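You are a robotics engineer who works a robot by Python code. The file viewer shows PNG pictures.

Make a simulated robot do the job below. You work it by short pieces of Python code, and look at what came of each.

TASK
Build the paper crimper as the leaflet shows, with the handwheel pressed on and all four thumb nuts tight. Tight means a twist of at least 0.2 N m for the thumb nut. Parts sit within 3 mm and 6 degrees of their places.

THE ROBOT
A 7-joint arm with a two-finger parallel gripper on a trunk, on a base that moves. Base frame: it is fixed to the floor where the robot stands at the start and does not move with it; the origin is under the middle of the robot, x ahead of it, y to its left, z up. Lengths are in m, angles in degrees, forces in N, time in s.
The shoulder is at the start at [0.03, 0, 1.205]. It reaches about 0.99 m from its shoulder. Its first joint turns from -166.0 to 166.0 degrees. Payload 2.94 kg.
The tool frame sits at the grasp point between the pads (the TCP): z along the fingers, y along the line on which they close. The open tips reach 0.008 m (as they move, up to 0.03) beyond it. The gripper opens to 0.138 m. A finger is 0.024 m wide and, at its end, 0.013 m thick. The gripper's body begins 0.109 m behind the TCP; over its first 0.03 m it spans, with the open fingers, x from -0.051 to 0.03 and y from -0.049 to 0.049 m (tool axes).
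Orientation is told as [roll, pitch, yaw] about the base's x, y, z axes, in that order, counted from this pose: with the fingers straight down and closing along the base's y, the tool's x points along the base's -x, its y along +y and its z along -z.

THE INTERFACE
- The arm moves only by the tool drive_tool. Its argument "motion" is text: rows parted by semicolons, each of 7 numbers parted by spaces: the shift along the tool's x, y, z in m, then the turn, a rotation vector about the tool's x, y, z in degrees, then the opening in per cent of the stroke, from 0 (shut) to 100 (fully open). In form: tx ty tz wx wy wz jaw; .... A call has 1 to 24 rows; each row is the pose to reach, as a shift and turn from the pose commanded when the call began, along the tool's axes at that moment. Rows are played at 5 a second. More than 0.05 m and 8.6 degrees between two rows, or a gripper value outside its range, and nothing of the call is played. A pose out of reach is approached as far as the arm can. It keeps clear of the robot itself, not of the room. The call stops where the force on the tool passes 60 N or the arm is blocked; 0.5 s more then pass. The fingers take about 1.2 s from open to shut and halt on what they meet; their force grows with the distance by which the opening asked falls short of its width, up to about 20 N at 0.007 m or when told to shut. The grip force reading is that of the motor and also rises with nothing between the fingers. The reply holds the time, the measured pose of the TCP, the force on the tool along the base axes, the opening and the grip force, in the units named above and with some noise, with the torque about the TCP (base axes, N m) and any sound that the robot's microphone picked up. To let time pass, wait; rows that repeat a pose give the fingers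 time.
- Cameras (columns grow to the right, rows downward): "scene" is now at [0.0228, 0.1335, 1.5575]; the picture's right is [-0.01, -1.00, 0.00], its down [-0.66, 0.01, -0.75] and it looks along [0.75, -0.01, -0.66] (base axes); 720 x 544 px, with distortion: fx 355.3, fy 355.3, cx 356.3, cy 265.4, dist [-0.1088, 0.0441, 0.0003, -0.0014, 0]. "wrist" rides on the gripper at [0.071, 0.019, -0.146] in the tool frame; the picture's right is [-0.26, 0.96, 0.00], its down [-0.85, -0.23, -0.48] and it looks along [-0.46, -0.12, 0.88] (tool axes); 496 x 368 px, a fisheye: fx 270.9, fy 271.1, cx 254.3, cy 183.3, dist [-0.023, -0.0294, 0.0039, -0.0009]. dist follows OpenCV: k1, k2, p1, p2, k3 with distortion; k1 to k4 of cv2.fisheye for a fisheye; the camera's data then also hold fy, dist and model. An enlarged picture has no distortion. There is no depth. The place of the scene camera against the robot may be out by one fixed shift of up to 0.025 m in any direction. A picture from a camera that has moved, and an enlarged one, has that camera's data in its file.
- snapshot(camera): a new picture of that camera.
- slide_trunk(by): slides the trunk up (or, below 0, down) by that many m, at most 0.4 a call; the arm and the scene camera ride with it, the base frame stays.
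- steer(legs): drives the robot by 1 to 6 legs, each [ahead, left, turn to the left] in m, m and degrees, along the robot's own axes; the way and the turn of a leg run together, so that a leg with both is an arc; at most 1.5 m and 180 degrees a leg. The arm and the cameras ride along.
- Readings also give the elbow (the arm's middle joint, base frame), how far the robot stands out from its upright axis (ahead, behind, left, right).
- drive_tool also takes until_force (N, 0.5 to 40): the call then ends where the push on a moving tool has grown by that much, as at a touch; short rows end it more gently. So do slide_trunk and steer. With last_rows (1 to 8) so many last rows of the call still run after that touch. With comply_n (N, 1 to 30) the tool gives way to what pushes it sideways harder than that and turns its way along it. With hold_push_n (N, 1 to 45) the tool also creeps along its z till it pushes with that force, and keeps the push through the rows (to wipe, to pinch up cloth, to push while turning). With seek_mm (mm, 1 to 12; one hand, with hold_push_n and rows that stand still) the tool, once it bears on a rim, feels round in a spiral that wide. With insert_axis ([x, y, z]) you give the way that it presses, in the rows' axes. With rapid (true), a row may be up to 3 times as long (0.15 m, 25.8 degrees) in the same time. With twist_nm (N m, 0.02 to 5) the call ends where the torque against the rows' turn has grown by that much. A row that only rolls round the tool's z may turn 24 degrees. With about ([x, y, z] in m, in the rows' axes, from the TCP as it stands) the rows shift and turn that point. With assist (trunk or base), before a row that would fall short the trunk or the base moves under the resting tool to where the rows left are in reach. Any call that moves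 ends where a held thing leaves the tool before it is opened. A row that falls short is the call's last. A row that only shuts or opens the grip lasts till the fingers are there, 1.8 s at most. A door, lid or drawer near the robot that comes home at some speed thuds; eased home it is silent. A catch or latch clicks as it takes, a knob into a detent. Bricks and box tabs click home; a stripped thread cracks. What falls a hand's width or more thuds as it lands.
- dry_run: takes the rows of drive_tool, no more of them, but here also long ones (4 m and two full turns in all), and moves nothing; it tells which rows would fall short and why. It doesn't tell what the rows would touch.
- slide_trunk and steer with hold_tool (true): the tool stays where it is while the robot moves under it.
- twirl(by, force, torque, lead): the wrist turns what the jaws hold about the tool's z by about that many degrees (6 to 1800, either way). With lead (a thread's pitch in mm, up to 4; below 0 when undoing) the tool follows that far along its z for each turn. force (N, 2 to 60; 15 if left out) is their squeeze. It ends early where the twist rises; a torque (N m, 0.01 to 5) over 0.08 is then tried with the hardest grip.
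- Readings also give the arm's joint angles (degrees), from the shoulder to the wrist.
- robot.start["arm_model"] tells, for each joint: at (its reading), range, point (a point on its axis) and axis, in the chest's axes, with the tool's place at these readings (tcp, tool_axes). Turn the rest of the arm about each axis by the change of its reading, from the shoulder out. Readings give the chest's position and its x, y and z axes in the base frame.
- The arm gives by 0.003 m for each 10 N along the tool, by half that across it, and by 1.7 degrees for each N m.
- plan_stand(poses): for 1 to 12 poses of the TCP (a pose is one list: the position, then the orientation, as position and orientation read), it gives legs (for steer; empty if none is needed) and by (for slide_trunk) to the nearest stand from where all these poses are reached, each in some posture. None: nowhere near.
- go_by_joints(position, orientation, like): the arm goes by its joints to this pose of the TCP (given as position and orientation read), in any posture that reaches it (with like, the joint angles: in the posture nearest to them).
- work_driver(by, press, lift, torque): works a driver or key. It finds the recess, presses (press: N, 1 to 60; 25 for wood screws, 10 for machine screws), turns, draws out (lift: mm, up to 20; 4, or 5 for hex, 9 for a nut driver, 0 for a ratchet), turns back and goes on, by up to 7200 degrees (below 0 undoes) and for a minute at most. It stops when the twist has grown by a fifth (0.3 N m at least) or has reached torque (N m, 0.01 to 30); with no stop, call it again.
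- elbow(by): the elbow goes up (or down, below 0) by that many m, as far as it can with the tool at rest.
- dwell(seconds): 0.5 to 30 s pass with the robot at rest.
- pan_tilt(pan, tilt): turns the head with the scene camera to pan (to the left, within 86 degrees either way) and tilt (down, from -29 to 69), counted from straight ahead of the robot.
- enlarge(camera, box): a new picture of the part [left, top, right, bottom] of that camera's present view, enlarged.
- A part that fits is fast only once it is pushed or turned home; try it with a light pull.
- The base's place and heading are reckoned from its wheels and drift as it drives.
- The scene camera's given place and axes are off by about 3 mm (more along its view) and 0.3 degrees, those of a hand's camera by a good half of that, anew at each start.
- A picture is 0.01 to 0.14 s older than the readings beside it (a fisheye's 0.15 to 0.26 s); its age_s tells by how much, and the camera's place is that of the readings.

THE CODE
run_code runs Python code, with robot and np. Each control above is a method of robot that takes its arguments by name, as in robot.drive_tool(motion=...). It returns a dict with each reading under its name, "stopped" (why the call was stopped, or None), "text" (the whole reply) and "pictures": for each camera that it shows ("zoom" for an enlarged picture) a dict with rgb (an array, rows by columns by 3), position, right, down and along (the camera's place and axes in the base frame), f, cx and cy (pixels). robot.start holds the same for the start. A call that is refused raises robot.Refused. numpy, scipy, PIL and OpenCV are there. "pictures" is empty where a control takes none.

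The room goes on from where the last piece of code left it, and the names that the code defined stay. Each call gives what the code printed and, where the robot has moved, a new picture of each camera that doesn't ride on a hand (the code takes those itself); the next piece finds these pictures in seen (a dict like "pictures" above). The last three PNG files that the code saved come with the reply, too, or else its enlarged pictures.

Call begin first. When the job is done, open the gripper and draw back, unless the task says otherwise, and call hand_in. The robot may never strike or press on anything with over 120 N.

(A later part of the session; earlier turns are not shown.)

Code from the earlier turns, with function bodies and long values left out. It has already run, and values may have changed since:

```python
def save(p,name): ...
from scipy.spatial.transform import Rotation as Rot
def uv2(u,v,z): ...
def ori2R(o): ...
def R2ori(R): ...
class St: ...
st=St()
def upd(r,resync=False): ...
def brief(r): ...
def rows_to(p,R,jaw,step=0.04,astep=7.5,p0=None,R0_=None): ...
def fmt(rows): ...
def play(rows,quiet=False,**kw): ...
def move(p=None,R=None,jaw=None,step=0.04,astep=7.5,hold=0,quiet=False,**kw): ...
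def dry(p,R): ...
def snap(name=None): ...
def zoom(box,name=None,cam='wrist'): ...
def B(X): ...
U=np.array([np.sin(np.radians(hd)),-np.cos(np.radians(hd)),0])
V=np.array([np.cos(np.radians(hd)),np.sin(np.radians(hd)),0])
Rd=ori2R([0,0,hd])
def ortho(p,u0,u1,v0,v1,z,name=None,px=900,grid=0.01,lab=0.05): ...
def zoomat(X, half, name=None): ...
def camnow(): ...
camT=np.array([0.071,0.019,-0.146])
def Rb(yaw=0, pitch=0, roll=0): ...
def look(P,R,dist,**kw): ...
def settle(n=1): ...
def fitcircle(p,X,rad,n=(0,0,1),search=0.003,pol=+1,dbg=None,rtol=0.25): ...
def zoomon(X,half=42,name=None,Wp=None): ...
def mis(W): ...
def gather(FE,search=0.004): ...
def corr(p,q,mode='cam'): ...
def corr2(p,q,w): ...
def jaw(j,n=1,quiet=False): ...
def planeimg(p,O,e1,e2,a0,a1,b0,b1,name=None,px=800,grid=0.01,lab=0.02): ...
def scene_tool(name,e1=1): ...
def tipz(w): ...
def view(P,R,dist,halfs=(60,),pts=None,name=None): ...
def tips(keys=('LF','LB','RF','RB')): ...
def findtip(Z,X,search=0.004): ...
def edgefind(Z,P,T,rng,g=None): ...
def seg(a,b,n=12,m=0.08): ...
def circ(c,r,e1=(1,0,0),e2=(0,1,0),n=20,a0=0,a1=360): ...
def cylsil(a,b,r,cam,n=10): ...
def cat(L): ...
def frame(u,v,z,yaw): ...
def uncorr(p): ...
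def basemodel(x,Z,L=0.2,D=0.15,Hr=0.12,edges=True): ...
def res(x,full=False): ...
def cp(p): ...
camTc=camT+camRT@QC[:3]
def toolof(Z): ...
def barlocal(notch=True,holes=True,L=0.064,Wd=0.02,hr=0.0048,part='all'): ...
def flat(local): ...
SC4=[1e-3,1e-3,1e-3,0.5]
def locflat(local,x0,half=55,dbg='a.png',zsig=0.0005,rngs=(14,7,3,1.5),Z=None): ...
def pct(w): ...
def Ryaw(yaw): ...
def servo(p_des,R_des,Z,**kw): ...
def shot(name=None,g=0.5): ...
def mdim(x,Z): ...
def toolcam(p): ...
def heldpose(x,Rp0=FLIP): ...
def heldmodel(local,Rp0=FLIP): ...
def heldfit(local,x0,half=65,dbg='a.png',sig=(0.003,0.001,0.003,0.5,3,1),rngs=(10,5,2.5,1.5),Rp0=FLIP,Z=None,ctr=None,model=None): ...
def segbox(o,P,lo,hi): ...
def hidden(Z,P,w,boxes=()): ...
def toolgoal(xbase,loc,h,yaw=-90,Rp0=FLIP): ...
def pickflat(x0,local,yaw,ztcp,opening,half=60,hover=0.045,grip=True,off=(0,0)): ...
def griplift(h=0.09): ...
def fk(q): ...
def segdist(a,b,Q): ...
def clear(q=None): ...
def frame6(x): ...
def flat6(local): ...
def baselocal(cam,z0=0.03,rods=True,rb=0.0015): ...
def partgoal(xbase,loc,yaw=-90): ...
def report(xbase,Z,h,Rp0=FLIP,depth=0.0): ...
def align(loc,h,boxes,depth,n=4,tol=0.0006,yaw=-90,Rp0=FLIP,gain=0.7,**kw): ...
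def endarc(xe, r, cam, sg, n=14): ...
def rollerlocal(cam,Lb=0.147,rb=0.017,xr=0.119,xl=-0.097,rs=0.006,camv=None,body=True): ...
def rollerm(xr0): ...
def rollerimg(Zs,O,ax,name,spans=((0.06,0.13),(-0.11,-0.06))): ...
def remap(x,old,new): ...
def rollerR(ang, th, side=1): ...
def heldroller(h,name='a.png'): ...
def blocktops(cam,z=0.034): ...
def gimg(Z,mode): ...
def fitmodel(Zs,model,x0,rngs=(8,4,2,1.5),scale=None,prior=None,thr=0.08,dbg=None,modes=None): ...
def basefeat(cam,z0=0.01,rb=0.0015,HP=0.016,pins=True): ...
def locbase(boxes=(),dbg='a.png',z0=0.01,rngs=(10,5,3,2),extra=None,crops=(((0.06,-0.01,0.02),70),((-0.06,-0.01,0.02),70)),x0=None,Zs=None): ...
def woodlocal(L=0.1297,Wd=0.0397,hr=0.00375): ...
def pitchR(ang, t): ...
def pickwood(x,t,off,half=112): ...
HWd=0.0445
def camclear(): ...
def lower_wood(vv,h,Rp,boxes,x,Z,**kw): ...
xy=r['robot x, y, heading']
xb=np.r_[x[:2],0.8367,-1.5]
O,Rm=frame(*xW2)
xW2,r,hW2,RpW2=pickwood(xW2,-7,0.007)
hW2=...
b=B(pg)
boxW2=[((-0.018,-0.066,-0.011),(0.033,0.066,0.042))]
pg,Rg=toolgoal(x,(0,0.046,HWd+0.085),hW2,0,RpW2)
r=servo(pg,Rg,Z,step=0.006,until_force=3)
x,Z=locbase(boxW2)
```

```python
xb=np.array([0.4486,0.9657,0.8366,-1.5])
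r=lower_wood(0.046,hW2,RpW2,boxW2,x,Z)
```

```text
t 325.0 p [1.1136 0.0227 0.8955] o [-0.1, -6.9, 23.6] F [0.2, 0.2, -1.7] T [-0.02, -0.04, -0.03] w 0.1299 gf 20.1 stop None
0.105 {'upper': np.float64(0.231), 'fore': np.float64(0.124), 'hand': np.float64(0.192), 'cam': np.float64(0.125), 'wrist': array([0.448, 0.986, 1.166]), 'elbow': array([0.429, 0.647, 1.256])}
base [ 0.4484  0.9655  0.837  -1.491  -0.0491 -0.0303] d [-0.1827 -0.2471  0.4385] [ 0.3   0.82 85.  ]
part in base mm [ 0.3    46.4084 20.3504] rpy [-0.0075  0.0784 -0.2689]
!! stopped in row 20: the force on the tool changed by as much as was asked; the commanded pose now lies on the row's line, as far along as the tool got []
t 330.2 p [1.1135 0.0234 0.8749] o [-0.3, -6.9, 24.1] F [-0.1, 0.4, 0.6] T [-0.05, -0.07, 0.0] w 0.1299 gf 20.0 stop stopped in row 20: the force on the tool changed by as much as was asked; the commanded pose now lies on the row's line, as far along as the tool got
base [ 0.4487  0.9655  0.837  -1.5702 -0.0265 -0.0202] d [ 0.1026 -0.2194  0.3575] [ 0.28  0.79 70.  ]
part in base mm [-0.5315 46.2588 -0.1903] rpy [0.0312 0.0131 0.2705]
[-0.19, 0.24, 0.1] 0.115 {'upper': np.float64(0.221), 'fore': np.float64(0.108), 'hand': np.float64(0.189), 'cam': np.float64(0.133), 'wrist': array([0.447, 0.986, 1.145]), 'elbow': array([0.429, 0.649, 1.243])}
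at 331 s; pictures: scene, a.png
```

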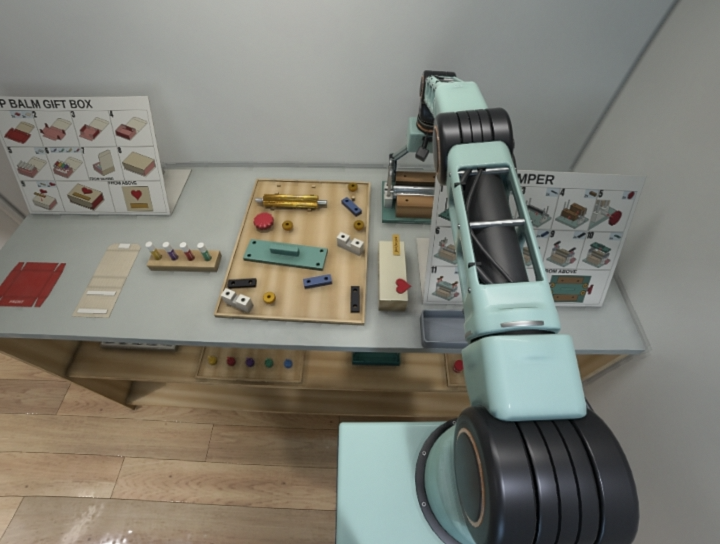

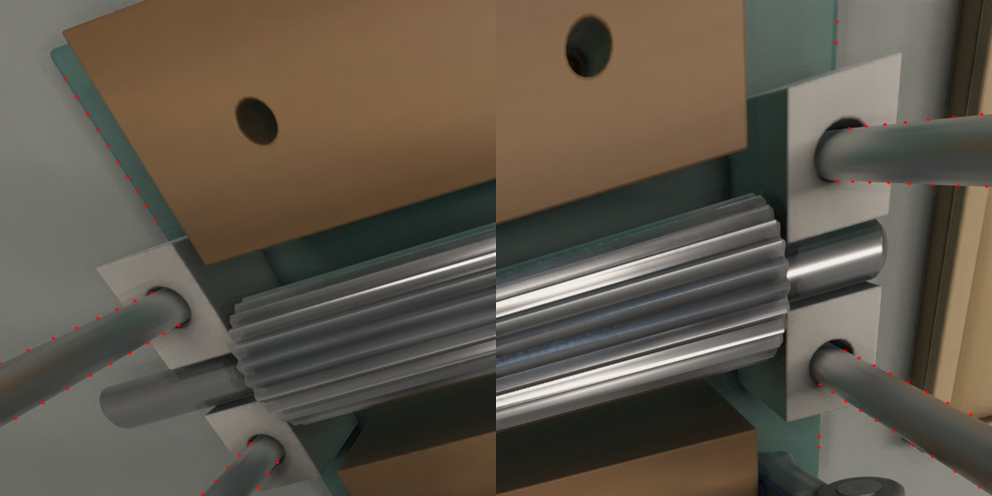

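```python
r=jaw(100)
r=move(st.cp+[0,0,0.05],step=0.008,until_force=4)
r=move(st.cp+[0,0,0.085],step=0.015,until_force=4)
st.obst.append(((-0.066,0.025,0),(0.066,0.067,0.046)))
move(uv2(0.44,0.96,1.03),Rd,quiet=True)
x,Z=locbase(); O,Rm=frame6(x); Z=cp(zoomon(O+[0,0,0.03],125)); planeimg(Z,O+Rm@[0,0,0.0445],Rm[:,0],Rm[:,1],-0.11,0.13,-0.08,0.08,'a.png',px=1200,grid=0.005,lab=0.02)
move(uv2(0.28,0.90,1.04),Rd,quiet=True)
Pw=uv2(0.0435,0.874,0.85)
move(uv2(0.12,0.83,1.0),Rb(60,0),quiet=True)
v=view(Pw,Rb(90,0,0),0.24,(45,)); WH=[v[0]]; print(B(st.p))
R=Rb(90,0,40); p=look(Pw,R,0.27); print(B(p),B(p+R@camT),dry(p,R))
save(WH[0],'b.png')
```

```text
t 331.2 p [1.1135 0.0234 0.875 ] o [-0.3, -6.9, 24.1] F [-0.1, -0.4, 0.2] T [0.01, -0.05, -0.02] w 0.138 gf 0.0 stop None
t 333.6 p [1.1134 0.0238 0.9249] o [-0.3, -6.9, 24.1] F [0.4, 0.6, 0.5] T [-0.02, -0.01, 0.0] w 0.138 gf 0.0 stop None
t 337.6 p [1.1131 0.0221 1.009 ] o [-0.3, -6.9, 24.1] F [-0.1, 0.3, 0.2] T [-0.03, -0.02, 0.0] w 0.138 gf 0.1 stop None
base [ 0.4495  0.9647  0.8361 -1.4632 -0.0634 -0.0328] d [ 0.8759 -0.979  -0.5127] [  0.32   0.81 194.  ]
[0.0842 0.8645 0.9153]
[0.143  0.8593 0.8856] [0.2913 0.8403 0.9518] every row is in reach
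at 344 s; pictures: scene, a.png, b.png
```

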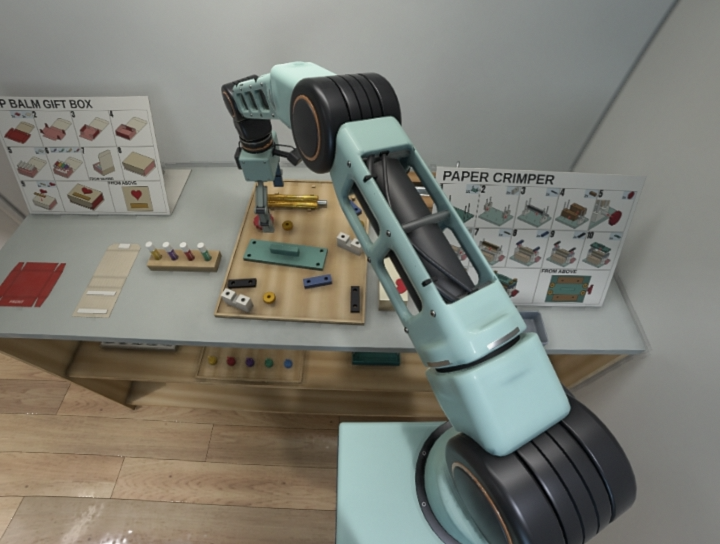

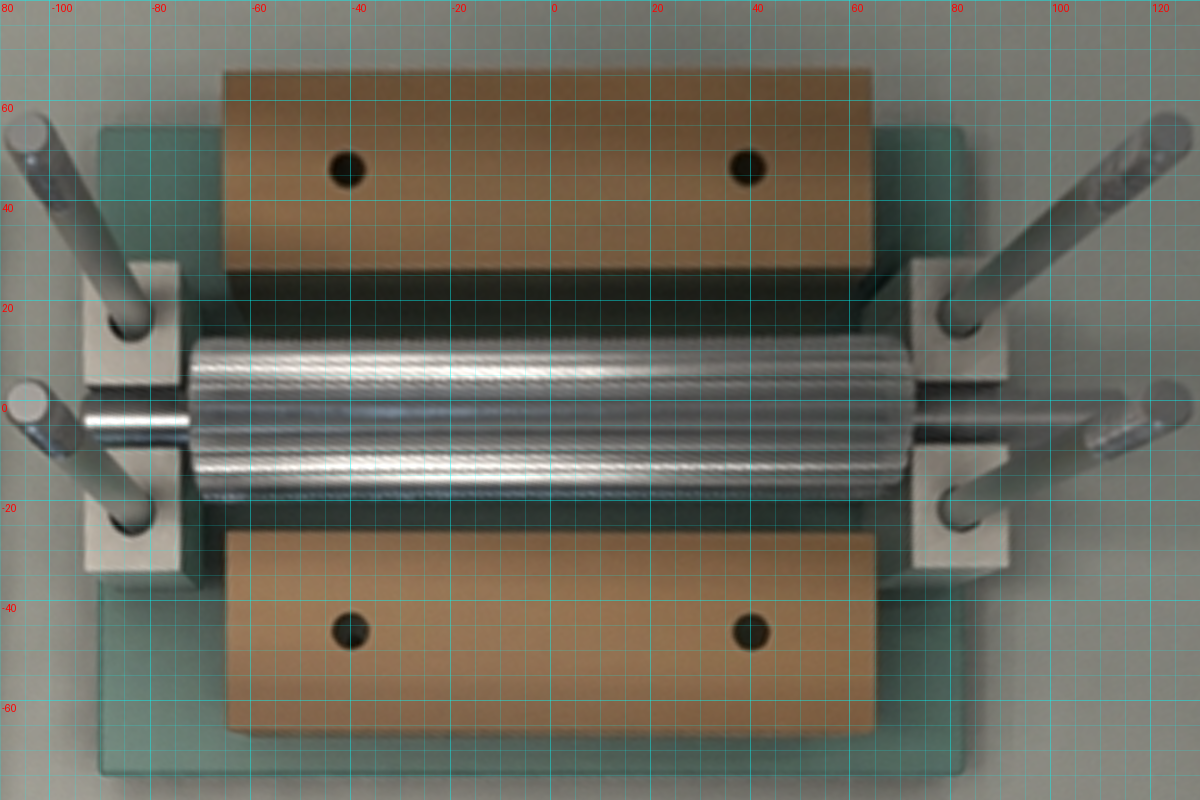

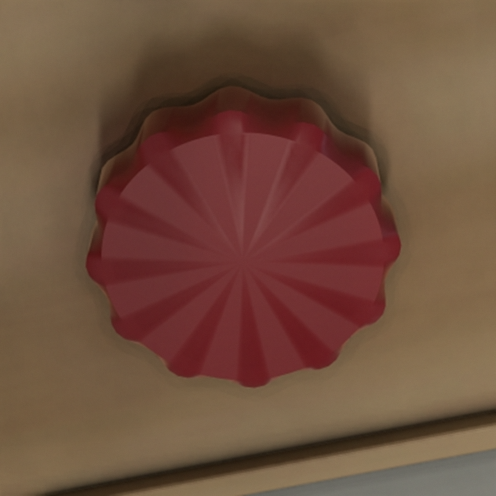

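```python
v=view(Pw,Rb(80,0,28),0.27,(42,)); WH.append(v[0]); print(B(st.p),clear())
ortho(WH[0],0.008,0.078,0.84,0.91,0.853,'a.png',px=700,grid=0.005,lab=0.01)
ortho(WH[1],0.008,0.078,0.84,0.91,0.853,'b.png',px=700,grid=0.005,lab=0.01)
save(WH[1],'c.png')
```

```text
[0.1299 0.8496 0.9069] {'upper': np.float64(0.33), 'fore': np.float64(0.178), 'hand': np.float64(0.193), 'cam': np.float64(0.169), 'wrist': array([0.259, 0.851, 1.147]), 'elbow': array([0.415, 0.615, 1.356])}
at 346 s; pictures: scene, a.png, b.png, c.png
```

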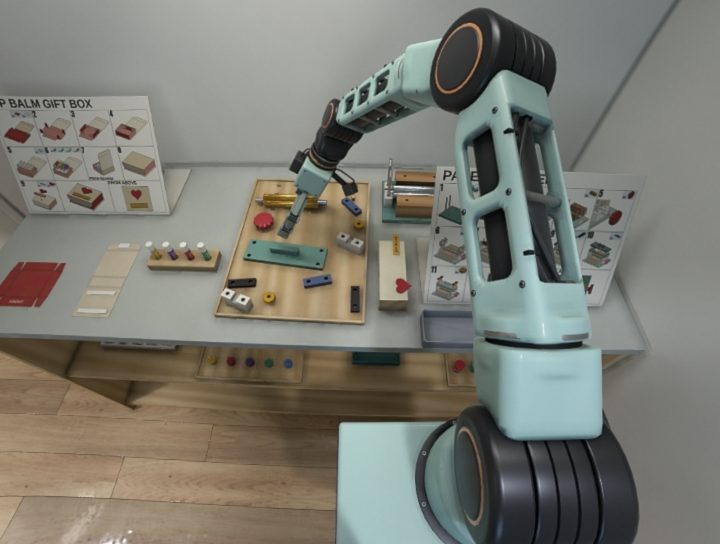

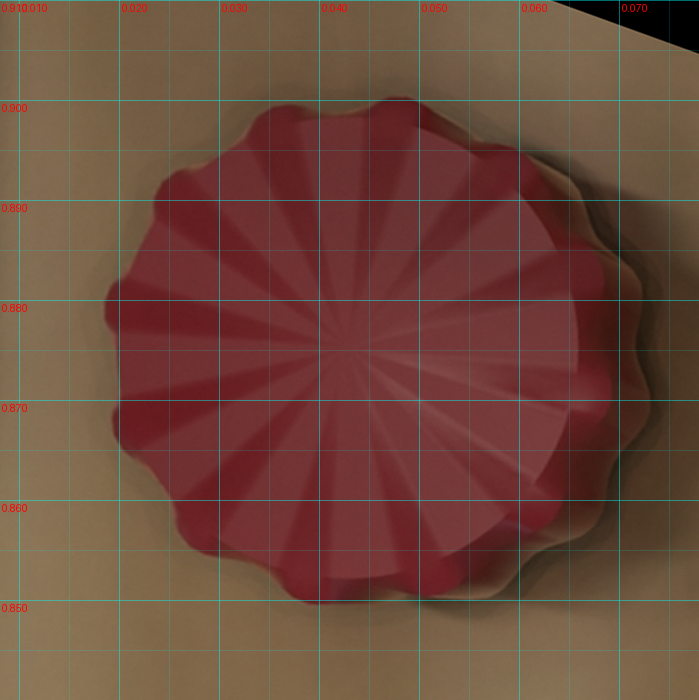

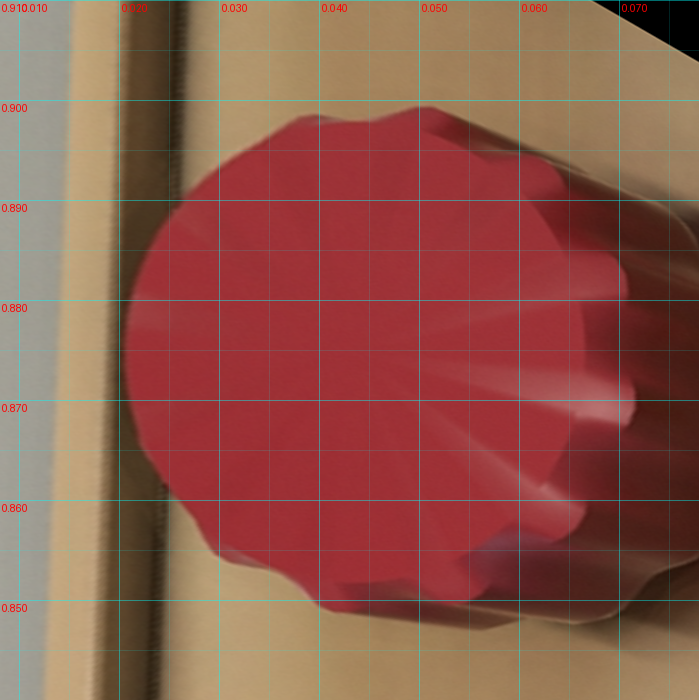

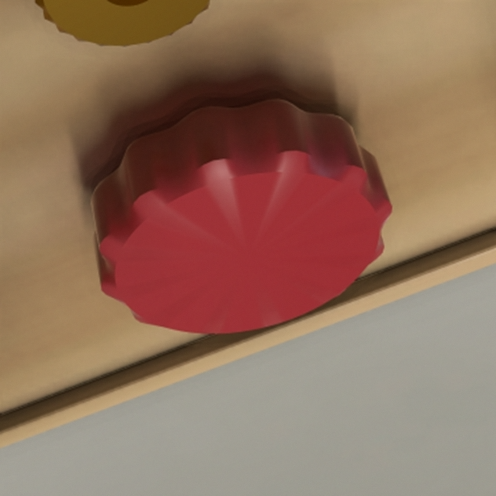

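```python
def wheelR(a,f,al):
    a=np.array(a,float);f=np.array(f,float);al=np.radians(al)
    ez=a*np.cos(al)+f*np.sin(al); ex=-a*np.sin(al)+f*np.cos(al); return np.array([ex,np.cross(ez,ex),ez]).T
AL=65; az=np.radians(-25.5); fW=-(np.cos(az)*U+np.sin(az)*V); dn=np.array([0,0,-1.])
Rg=wheelR(dn,fW,AL); G=uv2(0.0428,0.875,0.8455); Gt=np.array([-0.003,0,0.020])
pg=G-Rg@Gt; print(B(pg))
def dryseq(poses):
    return robot.dry_run(motion=fmt([(np.array(p,float),R,st.jaw) for p,R in poses]))['text']
seq=[(uv2(0.12,0.80,1.02),Rb(40)),(uv2(0.10,0.80,1.02),Rb(-40)),(uv2(0.09,0.82,1.01),wheelR(dn,fW,0)),(uv2(0.07,0.85,0.99),wheelR(dn,fW,35)),(pg+[0,0,0.10],Rg),(pg,Rg)]
print(dryseq(seq))
for p,R in seq[:4]:
    move(p,R,jaw=pct(0.066),quiet=True); print(st.r['joint angles'],clear())
```

```text
[0.058  0.8677 0.8567]
would fall short: row 3, 4 (row 3: joint 7 at its end (1 is at the shoulder); short by 0.002 m and 7.0 degrees; another posture of the arm reaches the last pose; with assist the robot looks for a place from which the rows are in reach)
[-31.4, 44.2, -1.0, 74.9, 0.9, 60.7, -8.8] {'upper': np.float64(0.457), 'fore': np.float64(0.371), 'hand': np.float64(0.317), 'cam': np.float64(0.306), 'wrist': array([0.119, 0.799, 1.291]), 'elbow': array([0.286, 0.523, 1.432])}
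[-42.4, 47.1, -17.7, 71.6, 14.4, 63.4, 64.9] {'upper': np.float64(0.469), 'fore': np.float64(0.388), 'hand': np.float64(0.334), 'cam': np.float64(0.415), 'wrist': array([0.101, 0.8  , 1.292]), 'elbow': array([0.245, 0.505, 1.419])}
[-49.0, 55.0, -33.6, 64.5, 29.5, 68.5, 133.0] {'upper': np.float64(0.463), 'fore': np.float64(0.388), 'hand': np.float64(0.344), 'cam': np.float64(0.421), 'wrist': array([0.092, 0.821, 1.281]), 'elbow': array([0.208, 0.505, 1.382])}
[-28.7, 43.5, -7.7, 92.5, 62.6, 30.2, 89.0] {'upper': np.float64(0.454), 'fore': np.float64(0.255), 'hand': np.float64(0.255), 'cam': np.float64(0.344), 'wrist': array([0.213, 0.783, 1.211]), 'elbow': array([0.303, 0.529, 1.437])}
at 355 s; pictures: scene
```

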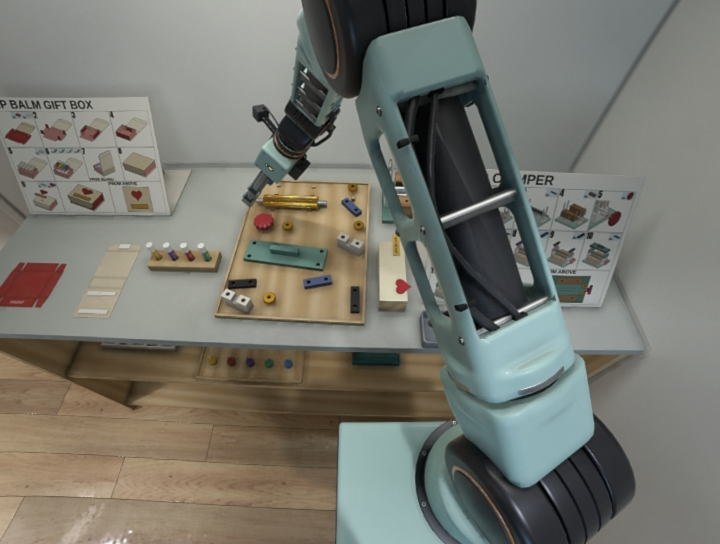

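```python
print(dryseq([(pg+[0,0,0.10],Rg),(pg,Rg)]))
move(pg+[0,0,0.10],Rg,quiet=True); print(st.r['joint angles'],clear())
move(pg+[0,0,0.045],Rg,step=0.01,until_force=4); print(st.r['joint angles'],clear())
shot('b.png'); Z=cp(zoomon(G,55)); save(Z,'c.png'); ortho(Z,0.008,0.078,0.84,0.91,0.8528,'a.png',px=700,grid=0.005,lab=0.01)
pt,Rt=toolof(Z); print(B(pt)-B(pg),np.degrees(Rot.from_matrix(Rg.T@Rt).as_rotvec()))
```

```text
every row is in reach
[-4.9, 57.1, 15.7, 99.2, 116.6, 40.6, 16.9] {'upper': np.float64(0.345), 'fore': np.float64(0.154), 'hand': np.float64(0.157), 'cam': np.float64(0.27), 'wrist': array([0.281, 0.763, 1.071]), 'elbow': array([0.392, 0.608, 1.367])}
t 358.7 p [0.812  0.3142 0.9003] o [-0.3, 65.1, -90.7] F [0.2, -0.4, -0.4] T [0.02, -0.03, 0.02] w 0.0663 gf 0.1 stop None
[-5.6, 64.8, 14.7, 95.4, 118.5, 42.7, 12.3] {'upper': np.float64(0.299), 'fore': np.float64(0.144), 'hand': np.float64(0.153), 'cam': np.float64(0.272), 'wrist': array([0.282, 0.762, 1.015]), 'elbow': array([0.387, 0.627, 1.322])}
[0.0004 0.0003 0.0442] [0.0749 0.1006 0.078 ]
at 359 s; pictures: scene, b.png, c.png, a.png
```

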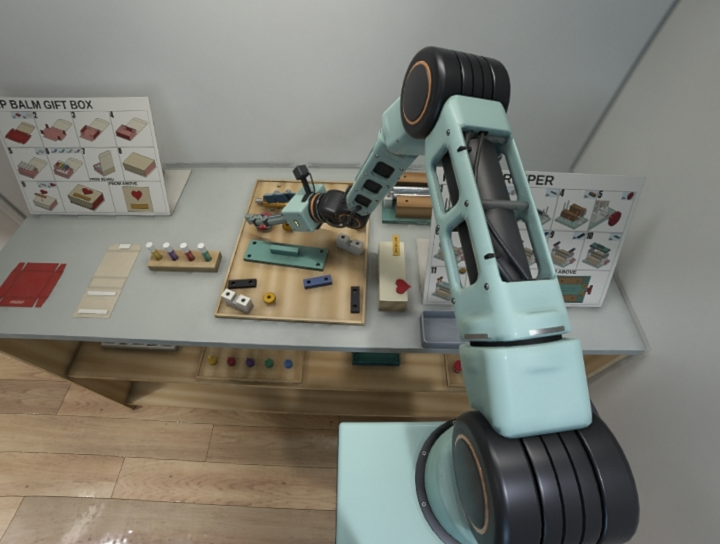

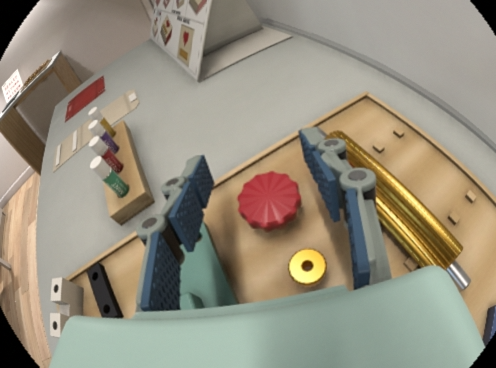

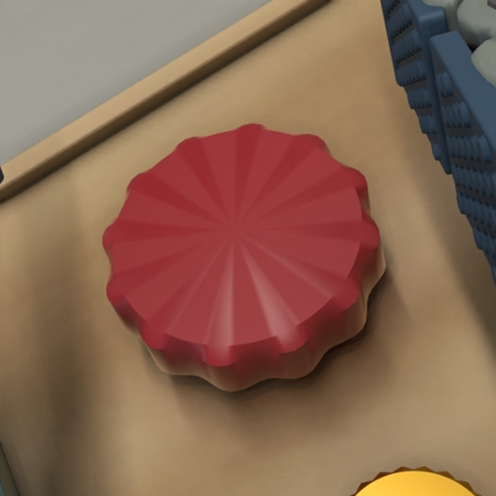

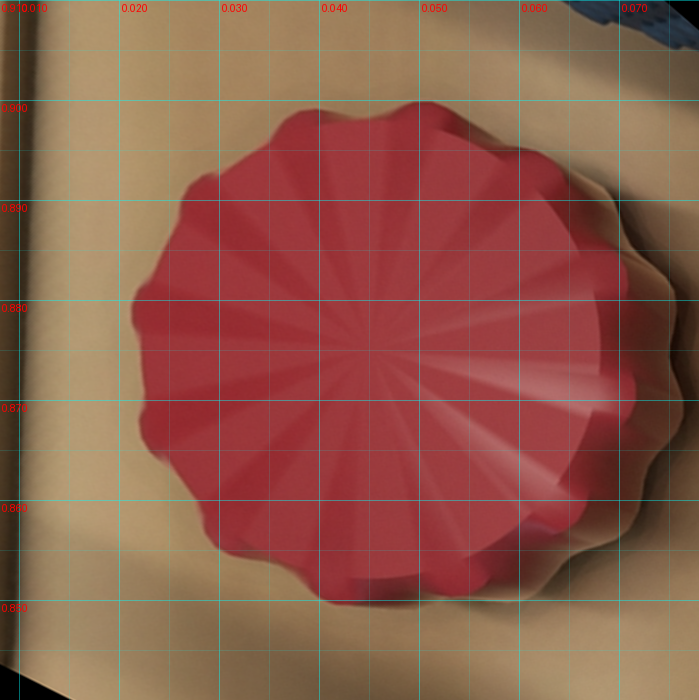

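```python
G=uv2(0.045,0.875,0.8458); pg=G-Rg@Gt
r=servo(pg+[0,0,0.015],Rg,Z,step=0.004,until_force=3); shot(); Z=cp(zoomon(G,60))
c,rr,e,inl=fitcircle(Z,uv2(0.045,0.875,0.8528),0.023,search=0.003,pol=0,rtol=0.01); print(B(c),rr,e,inl)
if not r['stopped']:
    r=servo(pg,Rg,Z,step=0.002,until_force=3); shot('b.png'); Z=cp(zoomon(G,70)); save(Z,'c.png')
ortho(Z,0.008,0.078,0.84,0.91,0.8528,'a.png',px=700,grid=0.005,lab=0.01)
pt,Rt=toolof(Z); print(B(pt)-B(pg),np.degrees(Rot.from_matrix(Rg.T@Rt).as_rotvec()),st.r['mean force'],clear())
```

```text
t 361.3 p [0.8115 0.3114 0.8707] o [-0.3, 65.1, -90.7] F [-0.4, -0.4, -0.2] T [-0.03, -0.01, 0.0] w 0.0663 gf 0.0 stop None
[0.0454 0.8742 0.8528] 0.022877780465229387 3.259104905832117e-05 0.7666666666666667
t 363.5 p [0.8118 0.3149 0.8575] o [-0.3, 65.1, -90.8] F [-0.5, 0.7, 0.3] T [-0.02, 0.01, 0.01] w 0.0663 gf 0.0 stop None
[-0.002   0.0011  0.0005] [0.0148 0.154  0.1191] [0.15, -0.24, 0.59] {'upper': np.float64(0.264), 'fore': np.float64(0.136), 'hand': np.float64(0.154), 'cam': np.float64(0.276), 'wrist': array([0.283, 0.763, 0.972]), 'elbow': array([0.384, 0.638, 1.285])}
at 364 s; pictures: scene, b.png, c.png, a.png
```

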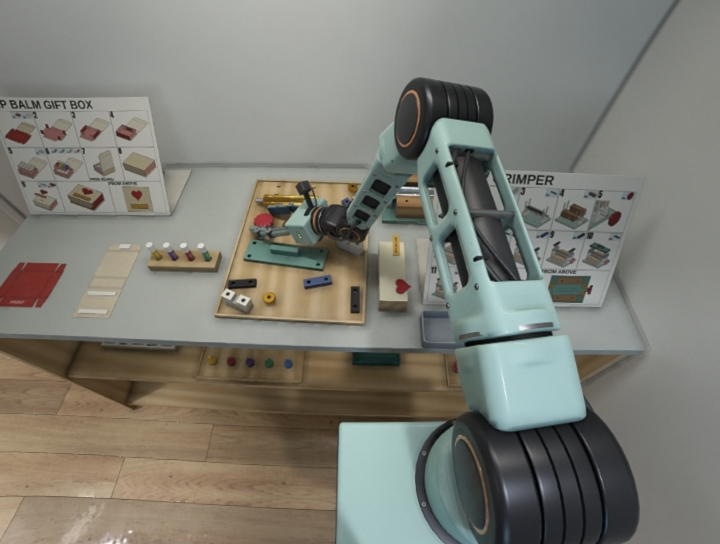

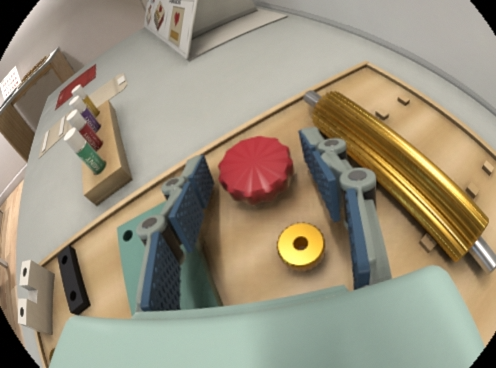

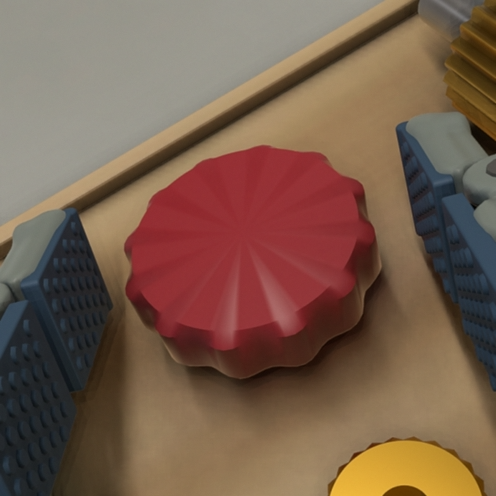

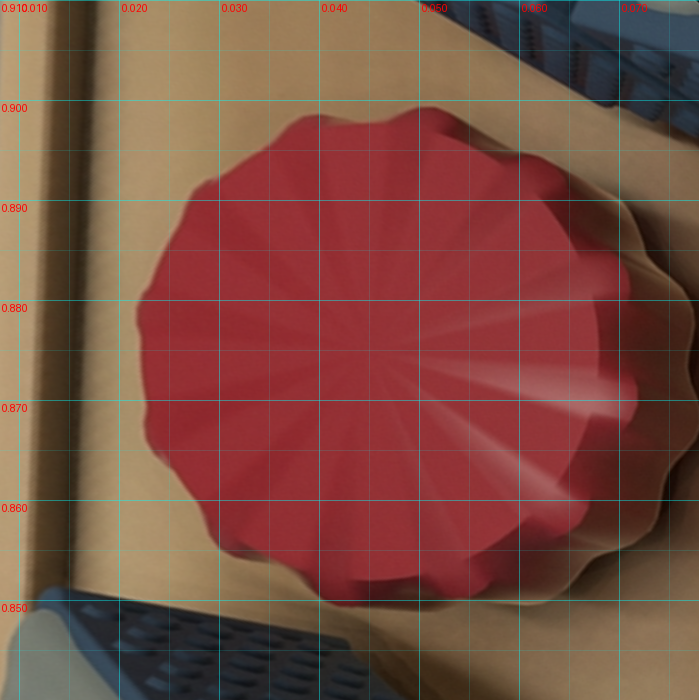

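```python
Fc=uv2(0.0451,0.8748,0.8528); oW=Rt.T@(Fc-pt); aW=Rt.T@dn; print(oW*1000,aW)
jaw(0); jaw(0)
r=move(st.cp+[0,0,0.025],step=0.003,until_force=6)
r=move(st.cp+[0,0,0.07],step=0.015)
def heldwheel(o,a,name='a.png'):
    shot(); Z=toolcam(cp(zoomon(st.p+st.R@o,58))); save(Z,'c.png')
    a=a/np.linalg.norm(a); e1=np.array([0,1.,0]); e1-=a*(e1@a); e1/=np.linalg.norm(e1); e2=np.cross(-a,e1)
    planeimg(Z,o,e1,e2,-0.035,0.035,-0.035,0.035,name,px=700,grid=0.005,lab=0.01)
    c,rr,e,inl=fitcircle(Z,o,0.023,n=a,search=0.003,pol=0,rtol=0.01); print('circle',c*1000,rr,e,inl)
    return Z
HWZ=heldwheel(oW,aW); print(st.r['mean force'])
```

```text
[ 1.8018 -0.2255 15.0161] [-0.9074  0.0019  0.4201]
t 365.1 p [0.8115 0.314  0.8578] o [0.1, 64.7, -90.3] F [0.1, -0.1, -0.2] T [0.03, -0.02, 0.01] w 0.0499 gf 19.9 stop None
t 365.4 p [0.8115 0.314  0.8578] o [0.1, 64.7, -90.3] F [0.2, 1.0, 0.5] T [0.01, -0.01, 0.04] w 0.0499 gf 19.8 stop None
t 367.7 p [0.8119 0.3131 0.8821] o [0.1, 64.7, -90.3] F [-0.4, 0.6, -0.3] T [-0.04, -0.02, 0.0] w 0.0499 gf 19.5 stop None
t 369.2 p [0.8117 0.3138 0.9507] o [0.3, 64.6, -90.3] F [0.0, -0.7, -0.7] T [0.02, 0.01, 0.0] w 0.0499 gf 19.8 stop None
circle [ 1.8145  0.3081 15.041 ] 0.022986885003213237 6.611483743869045e-05 0.85
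[0.27, 0.26, -0.05]
at 370 s; pictures: scene, c.png, a.png
```

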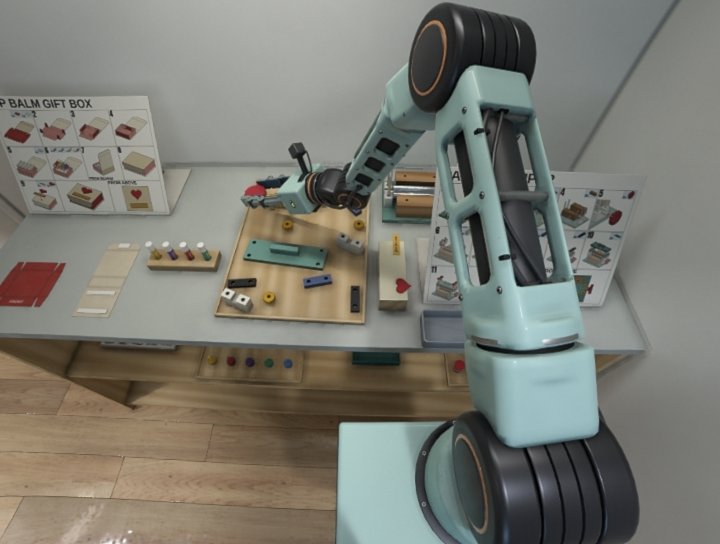

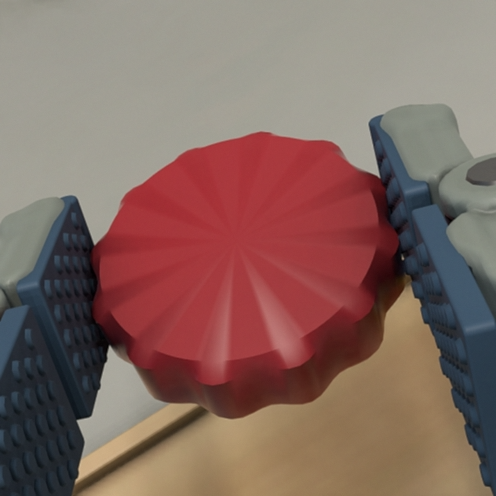

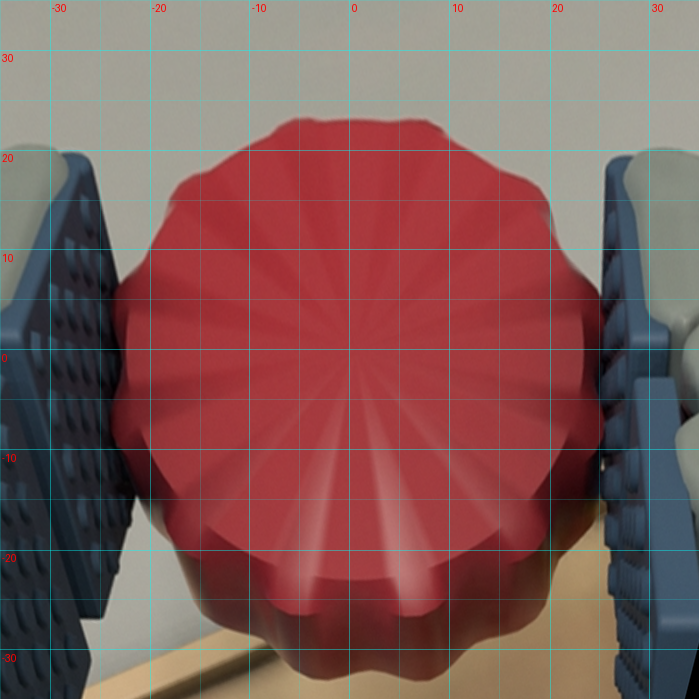

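```python
oW=np.array([0.00181,0.0003,0.01504])
for p,R in [(uv2(0.07,0.84,1.02),wheelR(dn,fW,35)),(uv2(0.12,0.80,1.07),wheelR(dn,fW,0)),(uv2(0.15,0.78,1.12),Rb(-40)),(uv2(0.15,0.76,1.14),Rb(30)),(uv2(0.15,0.76,1.14),Rb(88))]:
    move(p,R,quiet=True); print(st.r['joint angles'],clear()['fore'])
r=upd(robot.steer(legs=[[-0.002,-0.17,0]]),True); xy=r['robot x, y, heading']; print(r['stopped'],xy,B([xy[0],xy[1],0]),r['trunk travel left (down, up)'])
r=upd(robot.slide_trunk(by=0.03),True); print(r['text'])
move(uv2(0.42,0.90,1.16),Rb(88),quiet=True); move(uv2(0.55,0.94,1.14),quiet=True); move(uv2(0.56,0.955,1.04),step=0.02); print(clear())
boxH=[((-0.03,-0.027,-0.012),(0.015,0.027,0.045))]
x,Z=locbase(boxH,rngs=(18,9,4,2))
```

```text
[-27.2, 38.8, -4.5, 94.3, 55.0, 29.4, 96.1] 0.275
[-47.5, 43.6, -28.7, 72.2, 20.5, 69.0, 134.8] 0.404
[-38.3, 33.2, -13.8, 77.3, 7.7, 70.2, 64.9] 0.42
[-29.7, 28.9, 0.7, 80.3, -0.5, 70.6, 1.7] 0.433
[-22.0, 29.6, 12.5, 79.8, -6.8, 71.2, -52.1] 0.433
None [0.4942, -0.4379, 26.4] [0.6057 0.2628 0.    ] [-0.416, 0.037]
t: 382.4
position: [0.8227, 0.031, 1.1697]
orientation: [-0.2, 0.2, 113.1]
wrist_force: [-0.2, -0.3, -0.3]
wrist_torque: [0.01, 0.02, 0.05]
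gripper_width: 0.0499
finger_force: 19.5
joint angles: [-22.0, 29.6, 12.3, 79.9, -6.7, 71.1, -52.0]
elbow: [0.6531, -0.2661, 1.5252]
trunk travel left (down, up): [-0.446, 0.007]
robot x, y, heading: [0.4942, -0.4432, 25.9]
stands out: [0.552, 0.283, 0.328, 0.283]
chest position: [0.4931, -0.4388, 1.2257]
chest axes: [[0.8973, 0.4413, -0.0001], [-0.4413, 0.8973, 0.0], [0.0, 0.0001, 1.0]]
head pan, tilt: [0.0, 55.1]
t 387.4 p [ 1.1005 -0.106   1.0402] o [-0.2, 0.0, 113.1] F [-0.4, 0.4, 0.0] T [-0.04, 0.01, -0.01] w 0.0499 gf 19.5 stop None
{'upper': np.float64(0.358), 'fore': np.float64(0.255), 'hand': np.float64(0.153), 'cam': np.float64(0.174), 'wrist': array([0.562, 0.953, 1.312]), 'elbow': array([0.601, 0.613, 1.392])}
base [ 0.4469  0.9649  0.8362 -1.3364  0.012   0.0095] d [-1.7476 -0.7623 -0.3893] [ 0.2  1.  31. ]
at 388 s; pictures: scene, a.png
```

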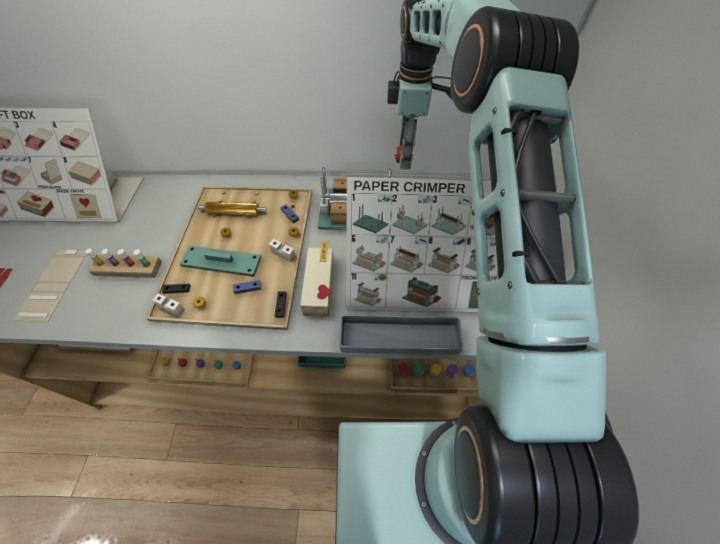

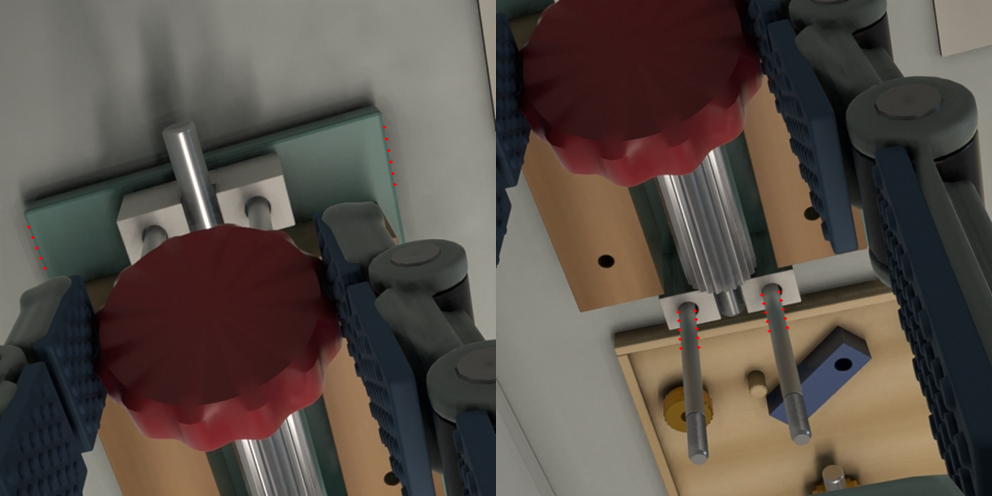

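```python
xb=np.array([0.4469,0.9649,0.8365,-1.35])
ax=-aW/np.linalg.norm(aW)   # wheel's outward axis in the tool = base +x at the goal
ey=np.array([0,1.,0]); ey-=ax*(ey@ax); ey/=np.linalg.norm(ey)
RpH=np.array([ax,-ey,np.cross(ax,-ey)]).T; print(RpH)
hH=np.r_[oW,0,0,0]
ZS=0.0278
pg,Rg=toolgoal(xb,(0.175,0,ZS),hH,0,RpH); print(B(pg),R2ori(Rg),B(Rg.T))
print(dryseq([(pg+[0,0,0.12],Rg),(pg,Rg),(pg-U*0.05,Rg)]))
move(pg+[0,0,0.15],Rg,step=0.02); print(clear(),st.r['joint angles'])
move(pg+[0,0,0.07],Rg,step=0.01,until_force=4); print(clear(),st.r['joint angles'])
shot('b.png')
```

```text
[[ 0.9074 -0.0017 -0.4202]
 [-0.0019 -1.     -0.    ]
 [-0.4202  0.0008 -0.9074]]
[0.6265 0.961  0.8787] [ -0.     -24.8457 113.5397] [[ 0.9071 -0.0231 -0.4202]
 [-0.0255 -0.9997 -0.    ]
 [-0.42    0.0107 -0.9074]]
every row is in reach
t 389.2 p [ 1.138  -0.1614  1.0277] o [0.1, -25.1, 113.2] F [0.8, 0.4, -0.3] T [-0.02, 0.0, 0.0] w 0.0499 gf 19.7 stop None
{'upper': np.float64(0.314), 'fore': np.float64(0.217), 'hand': np.float64(0.165), 'cam': np.float64(0.154), 'wrist': array([0.742, 0.961, 1.274]), 'elbow': array([0.705, 0.618, 1.344])} [20.3, 65.8, 21.0, 43.5, 5.9, 76.0, -99.5]
t 392.9 p [ 1.1386 -0.1592  0.9489] o [0.2, -24.8, 113.3] F [-0.1, -0.2, 0.5] T [0.03, 0.0, -0.06] w 0.0499 gf 19.7 stop None
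{'upper': np.float64(0.276), 'fore': np.float64(0.156), 'hand': np.float64(0.166), 'cam': np.float64(0.148), 'wrist': array([0.741, 0.962, 1.196]), 'elbow': array([0.708, 0.629, 1.305])} [20.0, 72.3, 20.5, 43.5, 5.2, 69.9, -101.8]
at 393 s; pictures: scene, b.png
```

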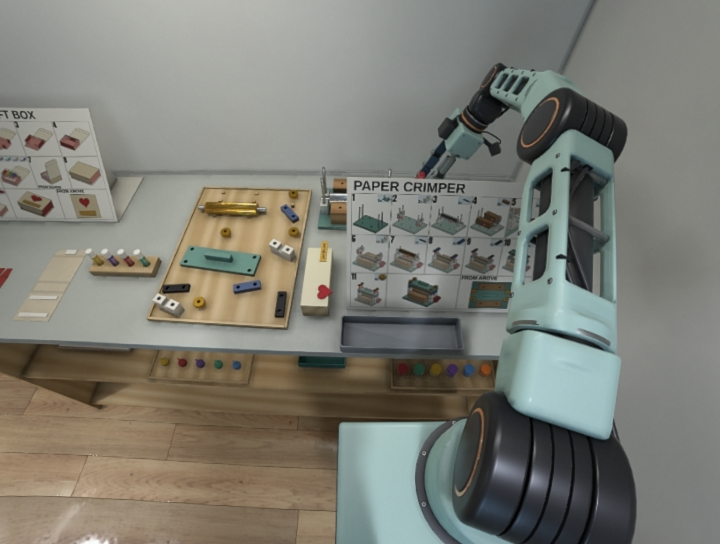

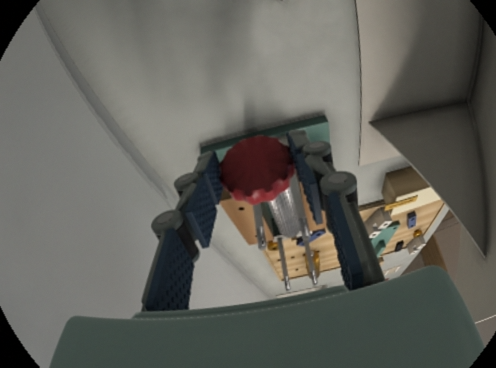

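```python
r=move(pg+[0,0,0.03],Rg,step=0.008,until_force=4); print(clear())
r=move(pg,Rg,step=0.005,until_force=3); print(clear(),st.r['joint angles'])
shot('b.png'); O,Rm=frame(*xb)
Za=cp(zoomon(O+Rm@[0.09,0,0.05],55)); Zb=cp(zoomon(O+Rm@[0.05,0,0.07],100))
save(np.hstack([Za['rgb'],Zb['rgb']]),'a.png')
```

```text
t 395.4 p [ 1.1361 -0.1621  0.9073] o [0.3, -24.8, 113.3] F [-0.1, 0.1, -0.5] T [-0.01, 0.02, -0.03] w 0.0499 gf 19.7 stop None
{'upper': np.float64(0.256), 'fore': np.float64(0.124), 'hand': np.float64(0.163), 'cam': np.float64(0.157), 'wrist': array([0.742, 0.959, 1.155]), 'elbow': array([0.71 , 0.633, 1.283])}
t 397.1 p [ 1.1357 -0.1624  0.878 ] o [0.3, -24.8, 113.3] F [-0.1, -1.0, -0.9] T [-0.01, 0.0, 0.01] w 0.0499 gf 19.6 stop None
{'upper': np.float64(0.239), 'fore': np.float64(0.099), 'hand': np.float64(0.162), 'cam': np.float64(0.17), 'wrist': array([0.741, 0.958, 1.124]), 'elbow': array([0.709, 0.636, 1.262])} [19.8, 79.1, 20.3, 41.9, 4.7, 65.4, -104.1]
at 398 s; pictures: scene, b.png, a.png
```

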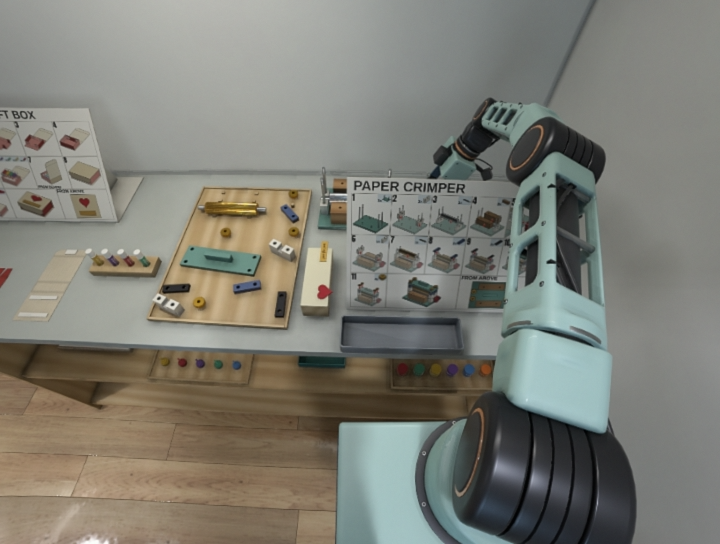

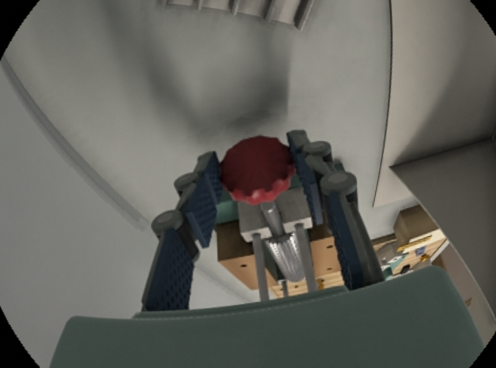

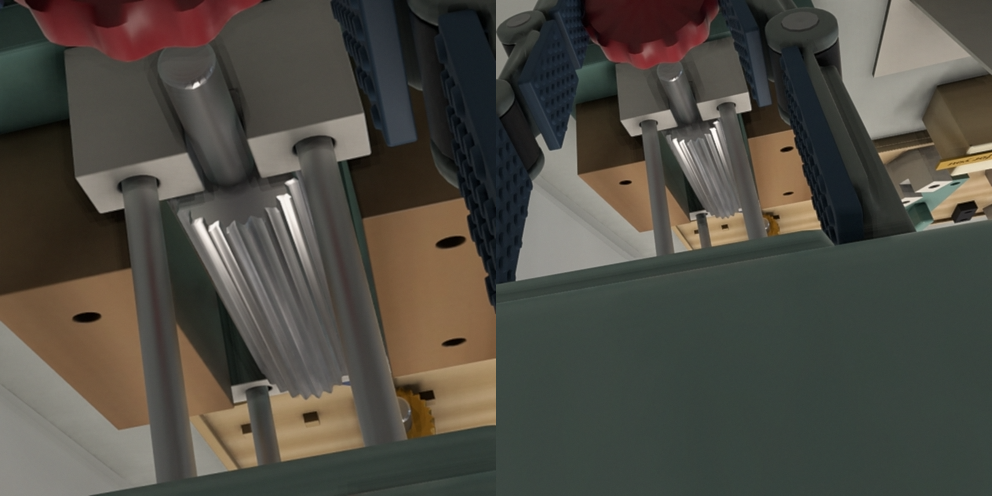

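```python
def shaftfit(dbg='a.png',end=True,rngs=(12,6,3,2),x0=None):
    shot(); O,Rm=frame(*xb); Zs=[cp(zoomon(O+Rm@[0.095,0,0.04],45))]; Z=Zs[0]
    cam=Rm.T@(Z['position']-O); w=st.r['gripper_width']; L2=0.03185; W2=0.00985; zt=0.0342
    blk=cat([seg((0.085+W2,s*0.0066,zt),(0.085+W2,s*L2,zt),10) for s in(1,-1)]+[seg((0.085-W2,s*0.0066,zt),(0.085-W2,s*L2,zt),10) for s in(1,-1)]
        +[seg((0.085-W2,s*L2,zt),(0.085+W2,s*L2,zt),8) for s in(1,-1)]+[seg((0.085+W2,s*L2,zt),(0.085+W2,s*L2,0.008),8) for s in(1,-1)]
        +[circ((0.085,s*0.02,zt),0.00478,n=10,a0=-70,a1=70) for s in(1,-1)])
    rods=cat([cylsil((0.085,s*0.02,0.04),(0.085,s*0.02,0.10),0.004,cam,14) for s in(1,-1)])
    sh=cat([cylsil((0.097,0,ZS),(0.119,0,ZS),0.006,cam,10)]+([circ((0.1205,0,ZS),0.005,(0,1,0),(0,0,1),n=24)] if end else []))
    parts=[]
    pt,Rt=toolof(Z); o,Rp=heldpose(hH,RpH)
    for P,T in(blk,rods,sh):
        Pw_=O+P@Rm.T; h=hidden(Z,Pw_,w)
        Q=((Pw_-pt)@Rt-o)@Rp; c=(camTc-o)@Rp
        for s in(0,-0.007,-0.015):
            t=(s-c[0])/(Q[:,0]-c[0]); I=c+(Q-c)*t[:,None]; h|=(np.hypot(I[:,1],I[:,2])<0.027)&(t<1)
        parts.append((P[~h],T[~h]))
    def m(x,Z):
        O,Rm=frame6(x[:6]); P=np.vstack([parts[0][0]+[x[6],x[7],0],parts[1][0],parts[2][0]+[x[8],x[9],0]]); T=np.vstack([p[1] for p in parts]); return O+P@Rm.T,T@Rm.T
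    x0=np.r_[xb,0,0,0,0,0,0] if x0 is None else x0
    pr=np.r_[xb,0,0,0,0,0,0]
    x,*q=fitmodel(Zs,m,x0,rngs=rngs,scale=SC4+[0.3,0.3]+[1e-3]*4,dbg=dbg,prior=lambda y:(y-pr)/[0.003,0.003,0.001,0.2,0.1,0.1,0.0005,0.0005,0.002,0.001])
    print('fit',x[:6],'blk',x[6:8]*1000,'shaft',x[8:]*1000,np.round(q,2))
    pos,Rw=report(x[:6],Z,hH,RpH,0); hub=pos+Rw@[-0.024,0,0]; print('hub mouth rel shaft end mm',(hub-[0.1205+x[8],x[9],ZS])*1000)
    return x,Z,hub-[0.1205+x[8],x[9],ZS]
xs,Z,e=shaftfit()
HWZ=heldwheel(oW,aW,'b.png')
```

```text
fit [ 0.4485  0.9655  0.837  -1.2492  0.0179  0.0175] blk [0.4013 0.1043] shaft [-2.2743  0.5152] [  0.2    0.94 116.  ]
part in base mm [174.2151  -1.6031  27.0608] rpy [-0.166  -0.1042 -0.2936]
hub mouth rel shaft end mm [31.9919 -1.9938 -0.783 ]
circle [ 1.9136  0.2888 15.2638] 0.022992453851623212 8.063216953114488e-05 0.8166666666666667
at 399 s; pictures: scene, a.png, c.png, b.png
```

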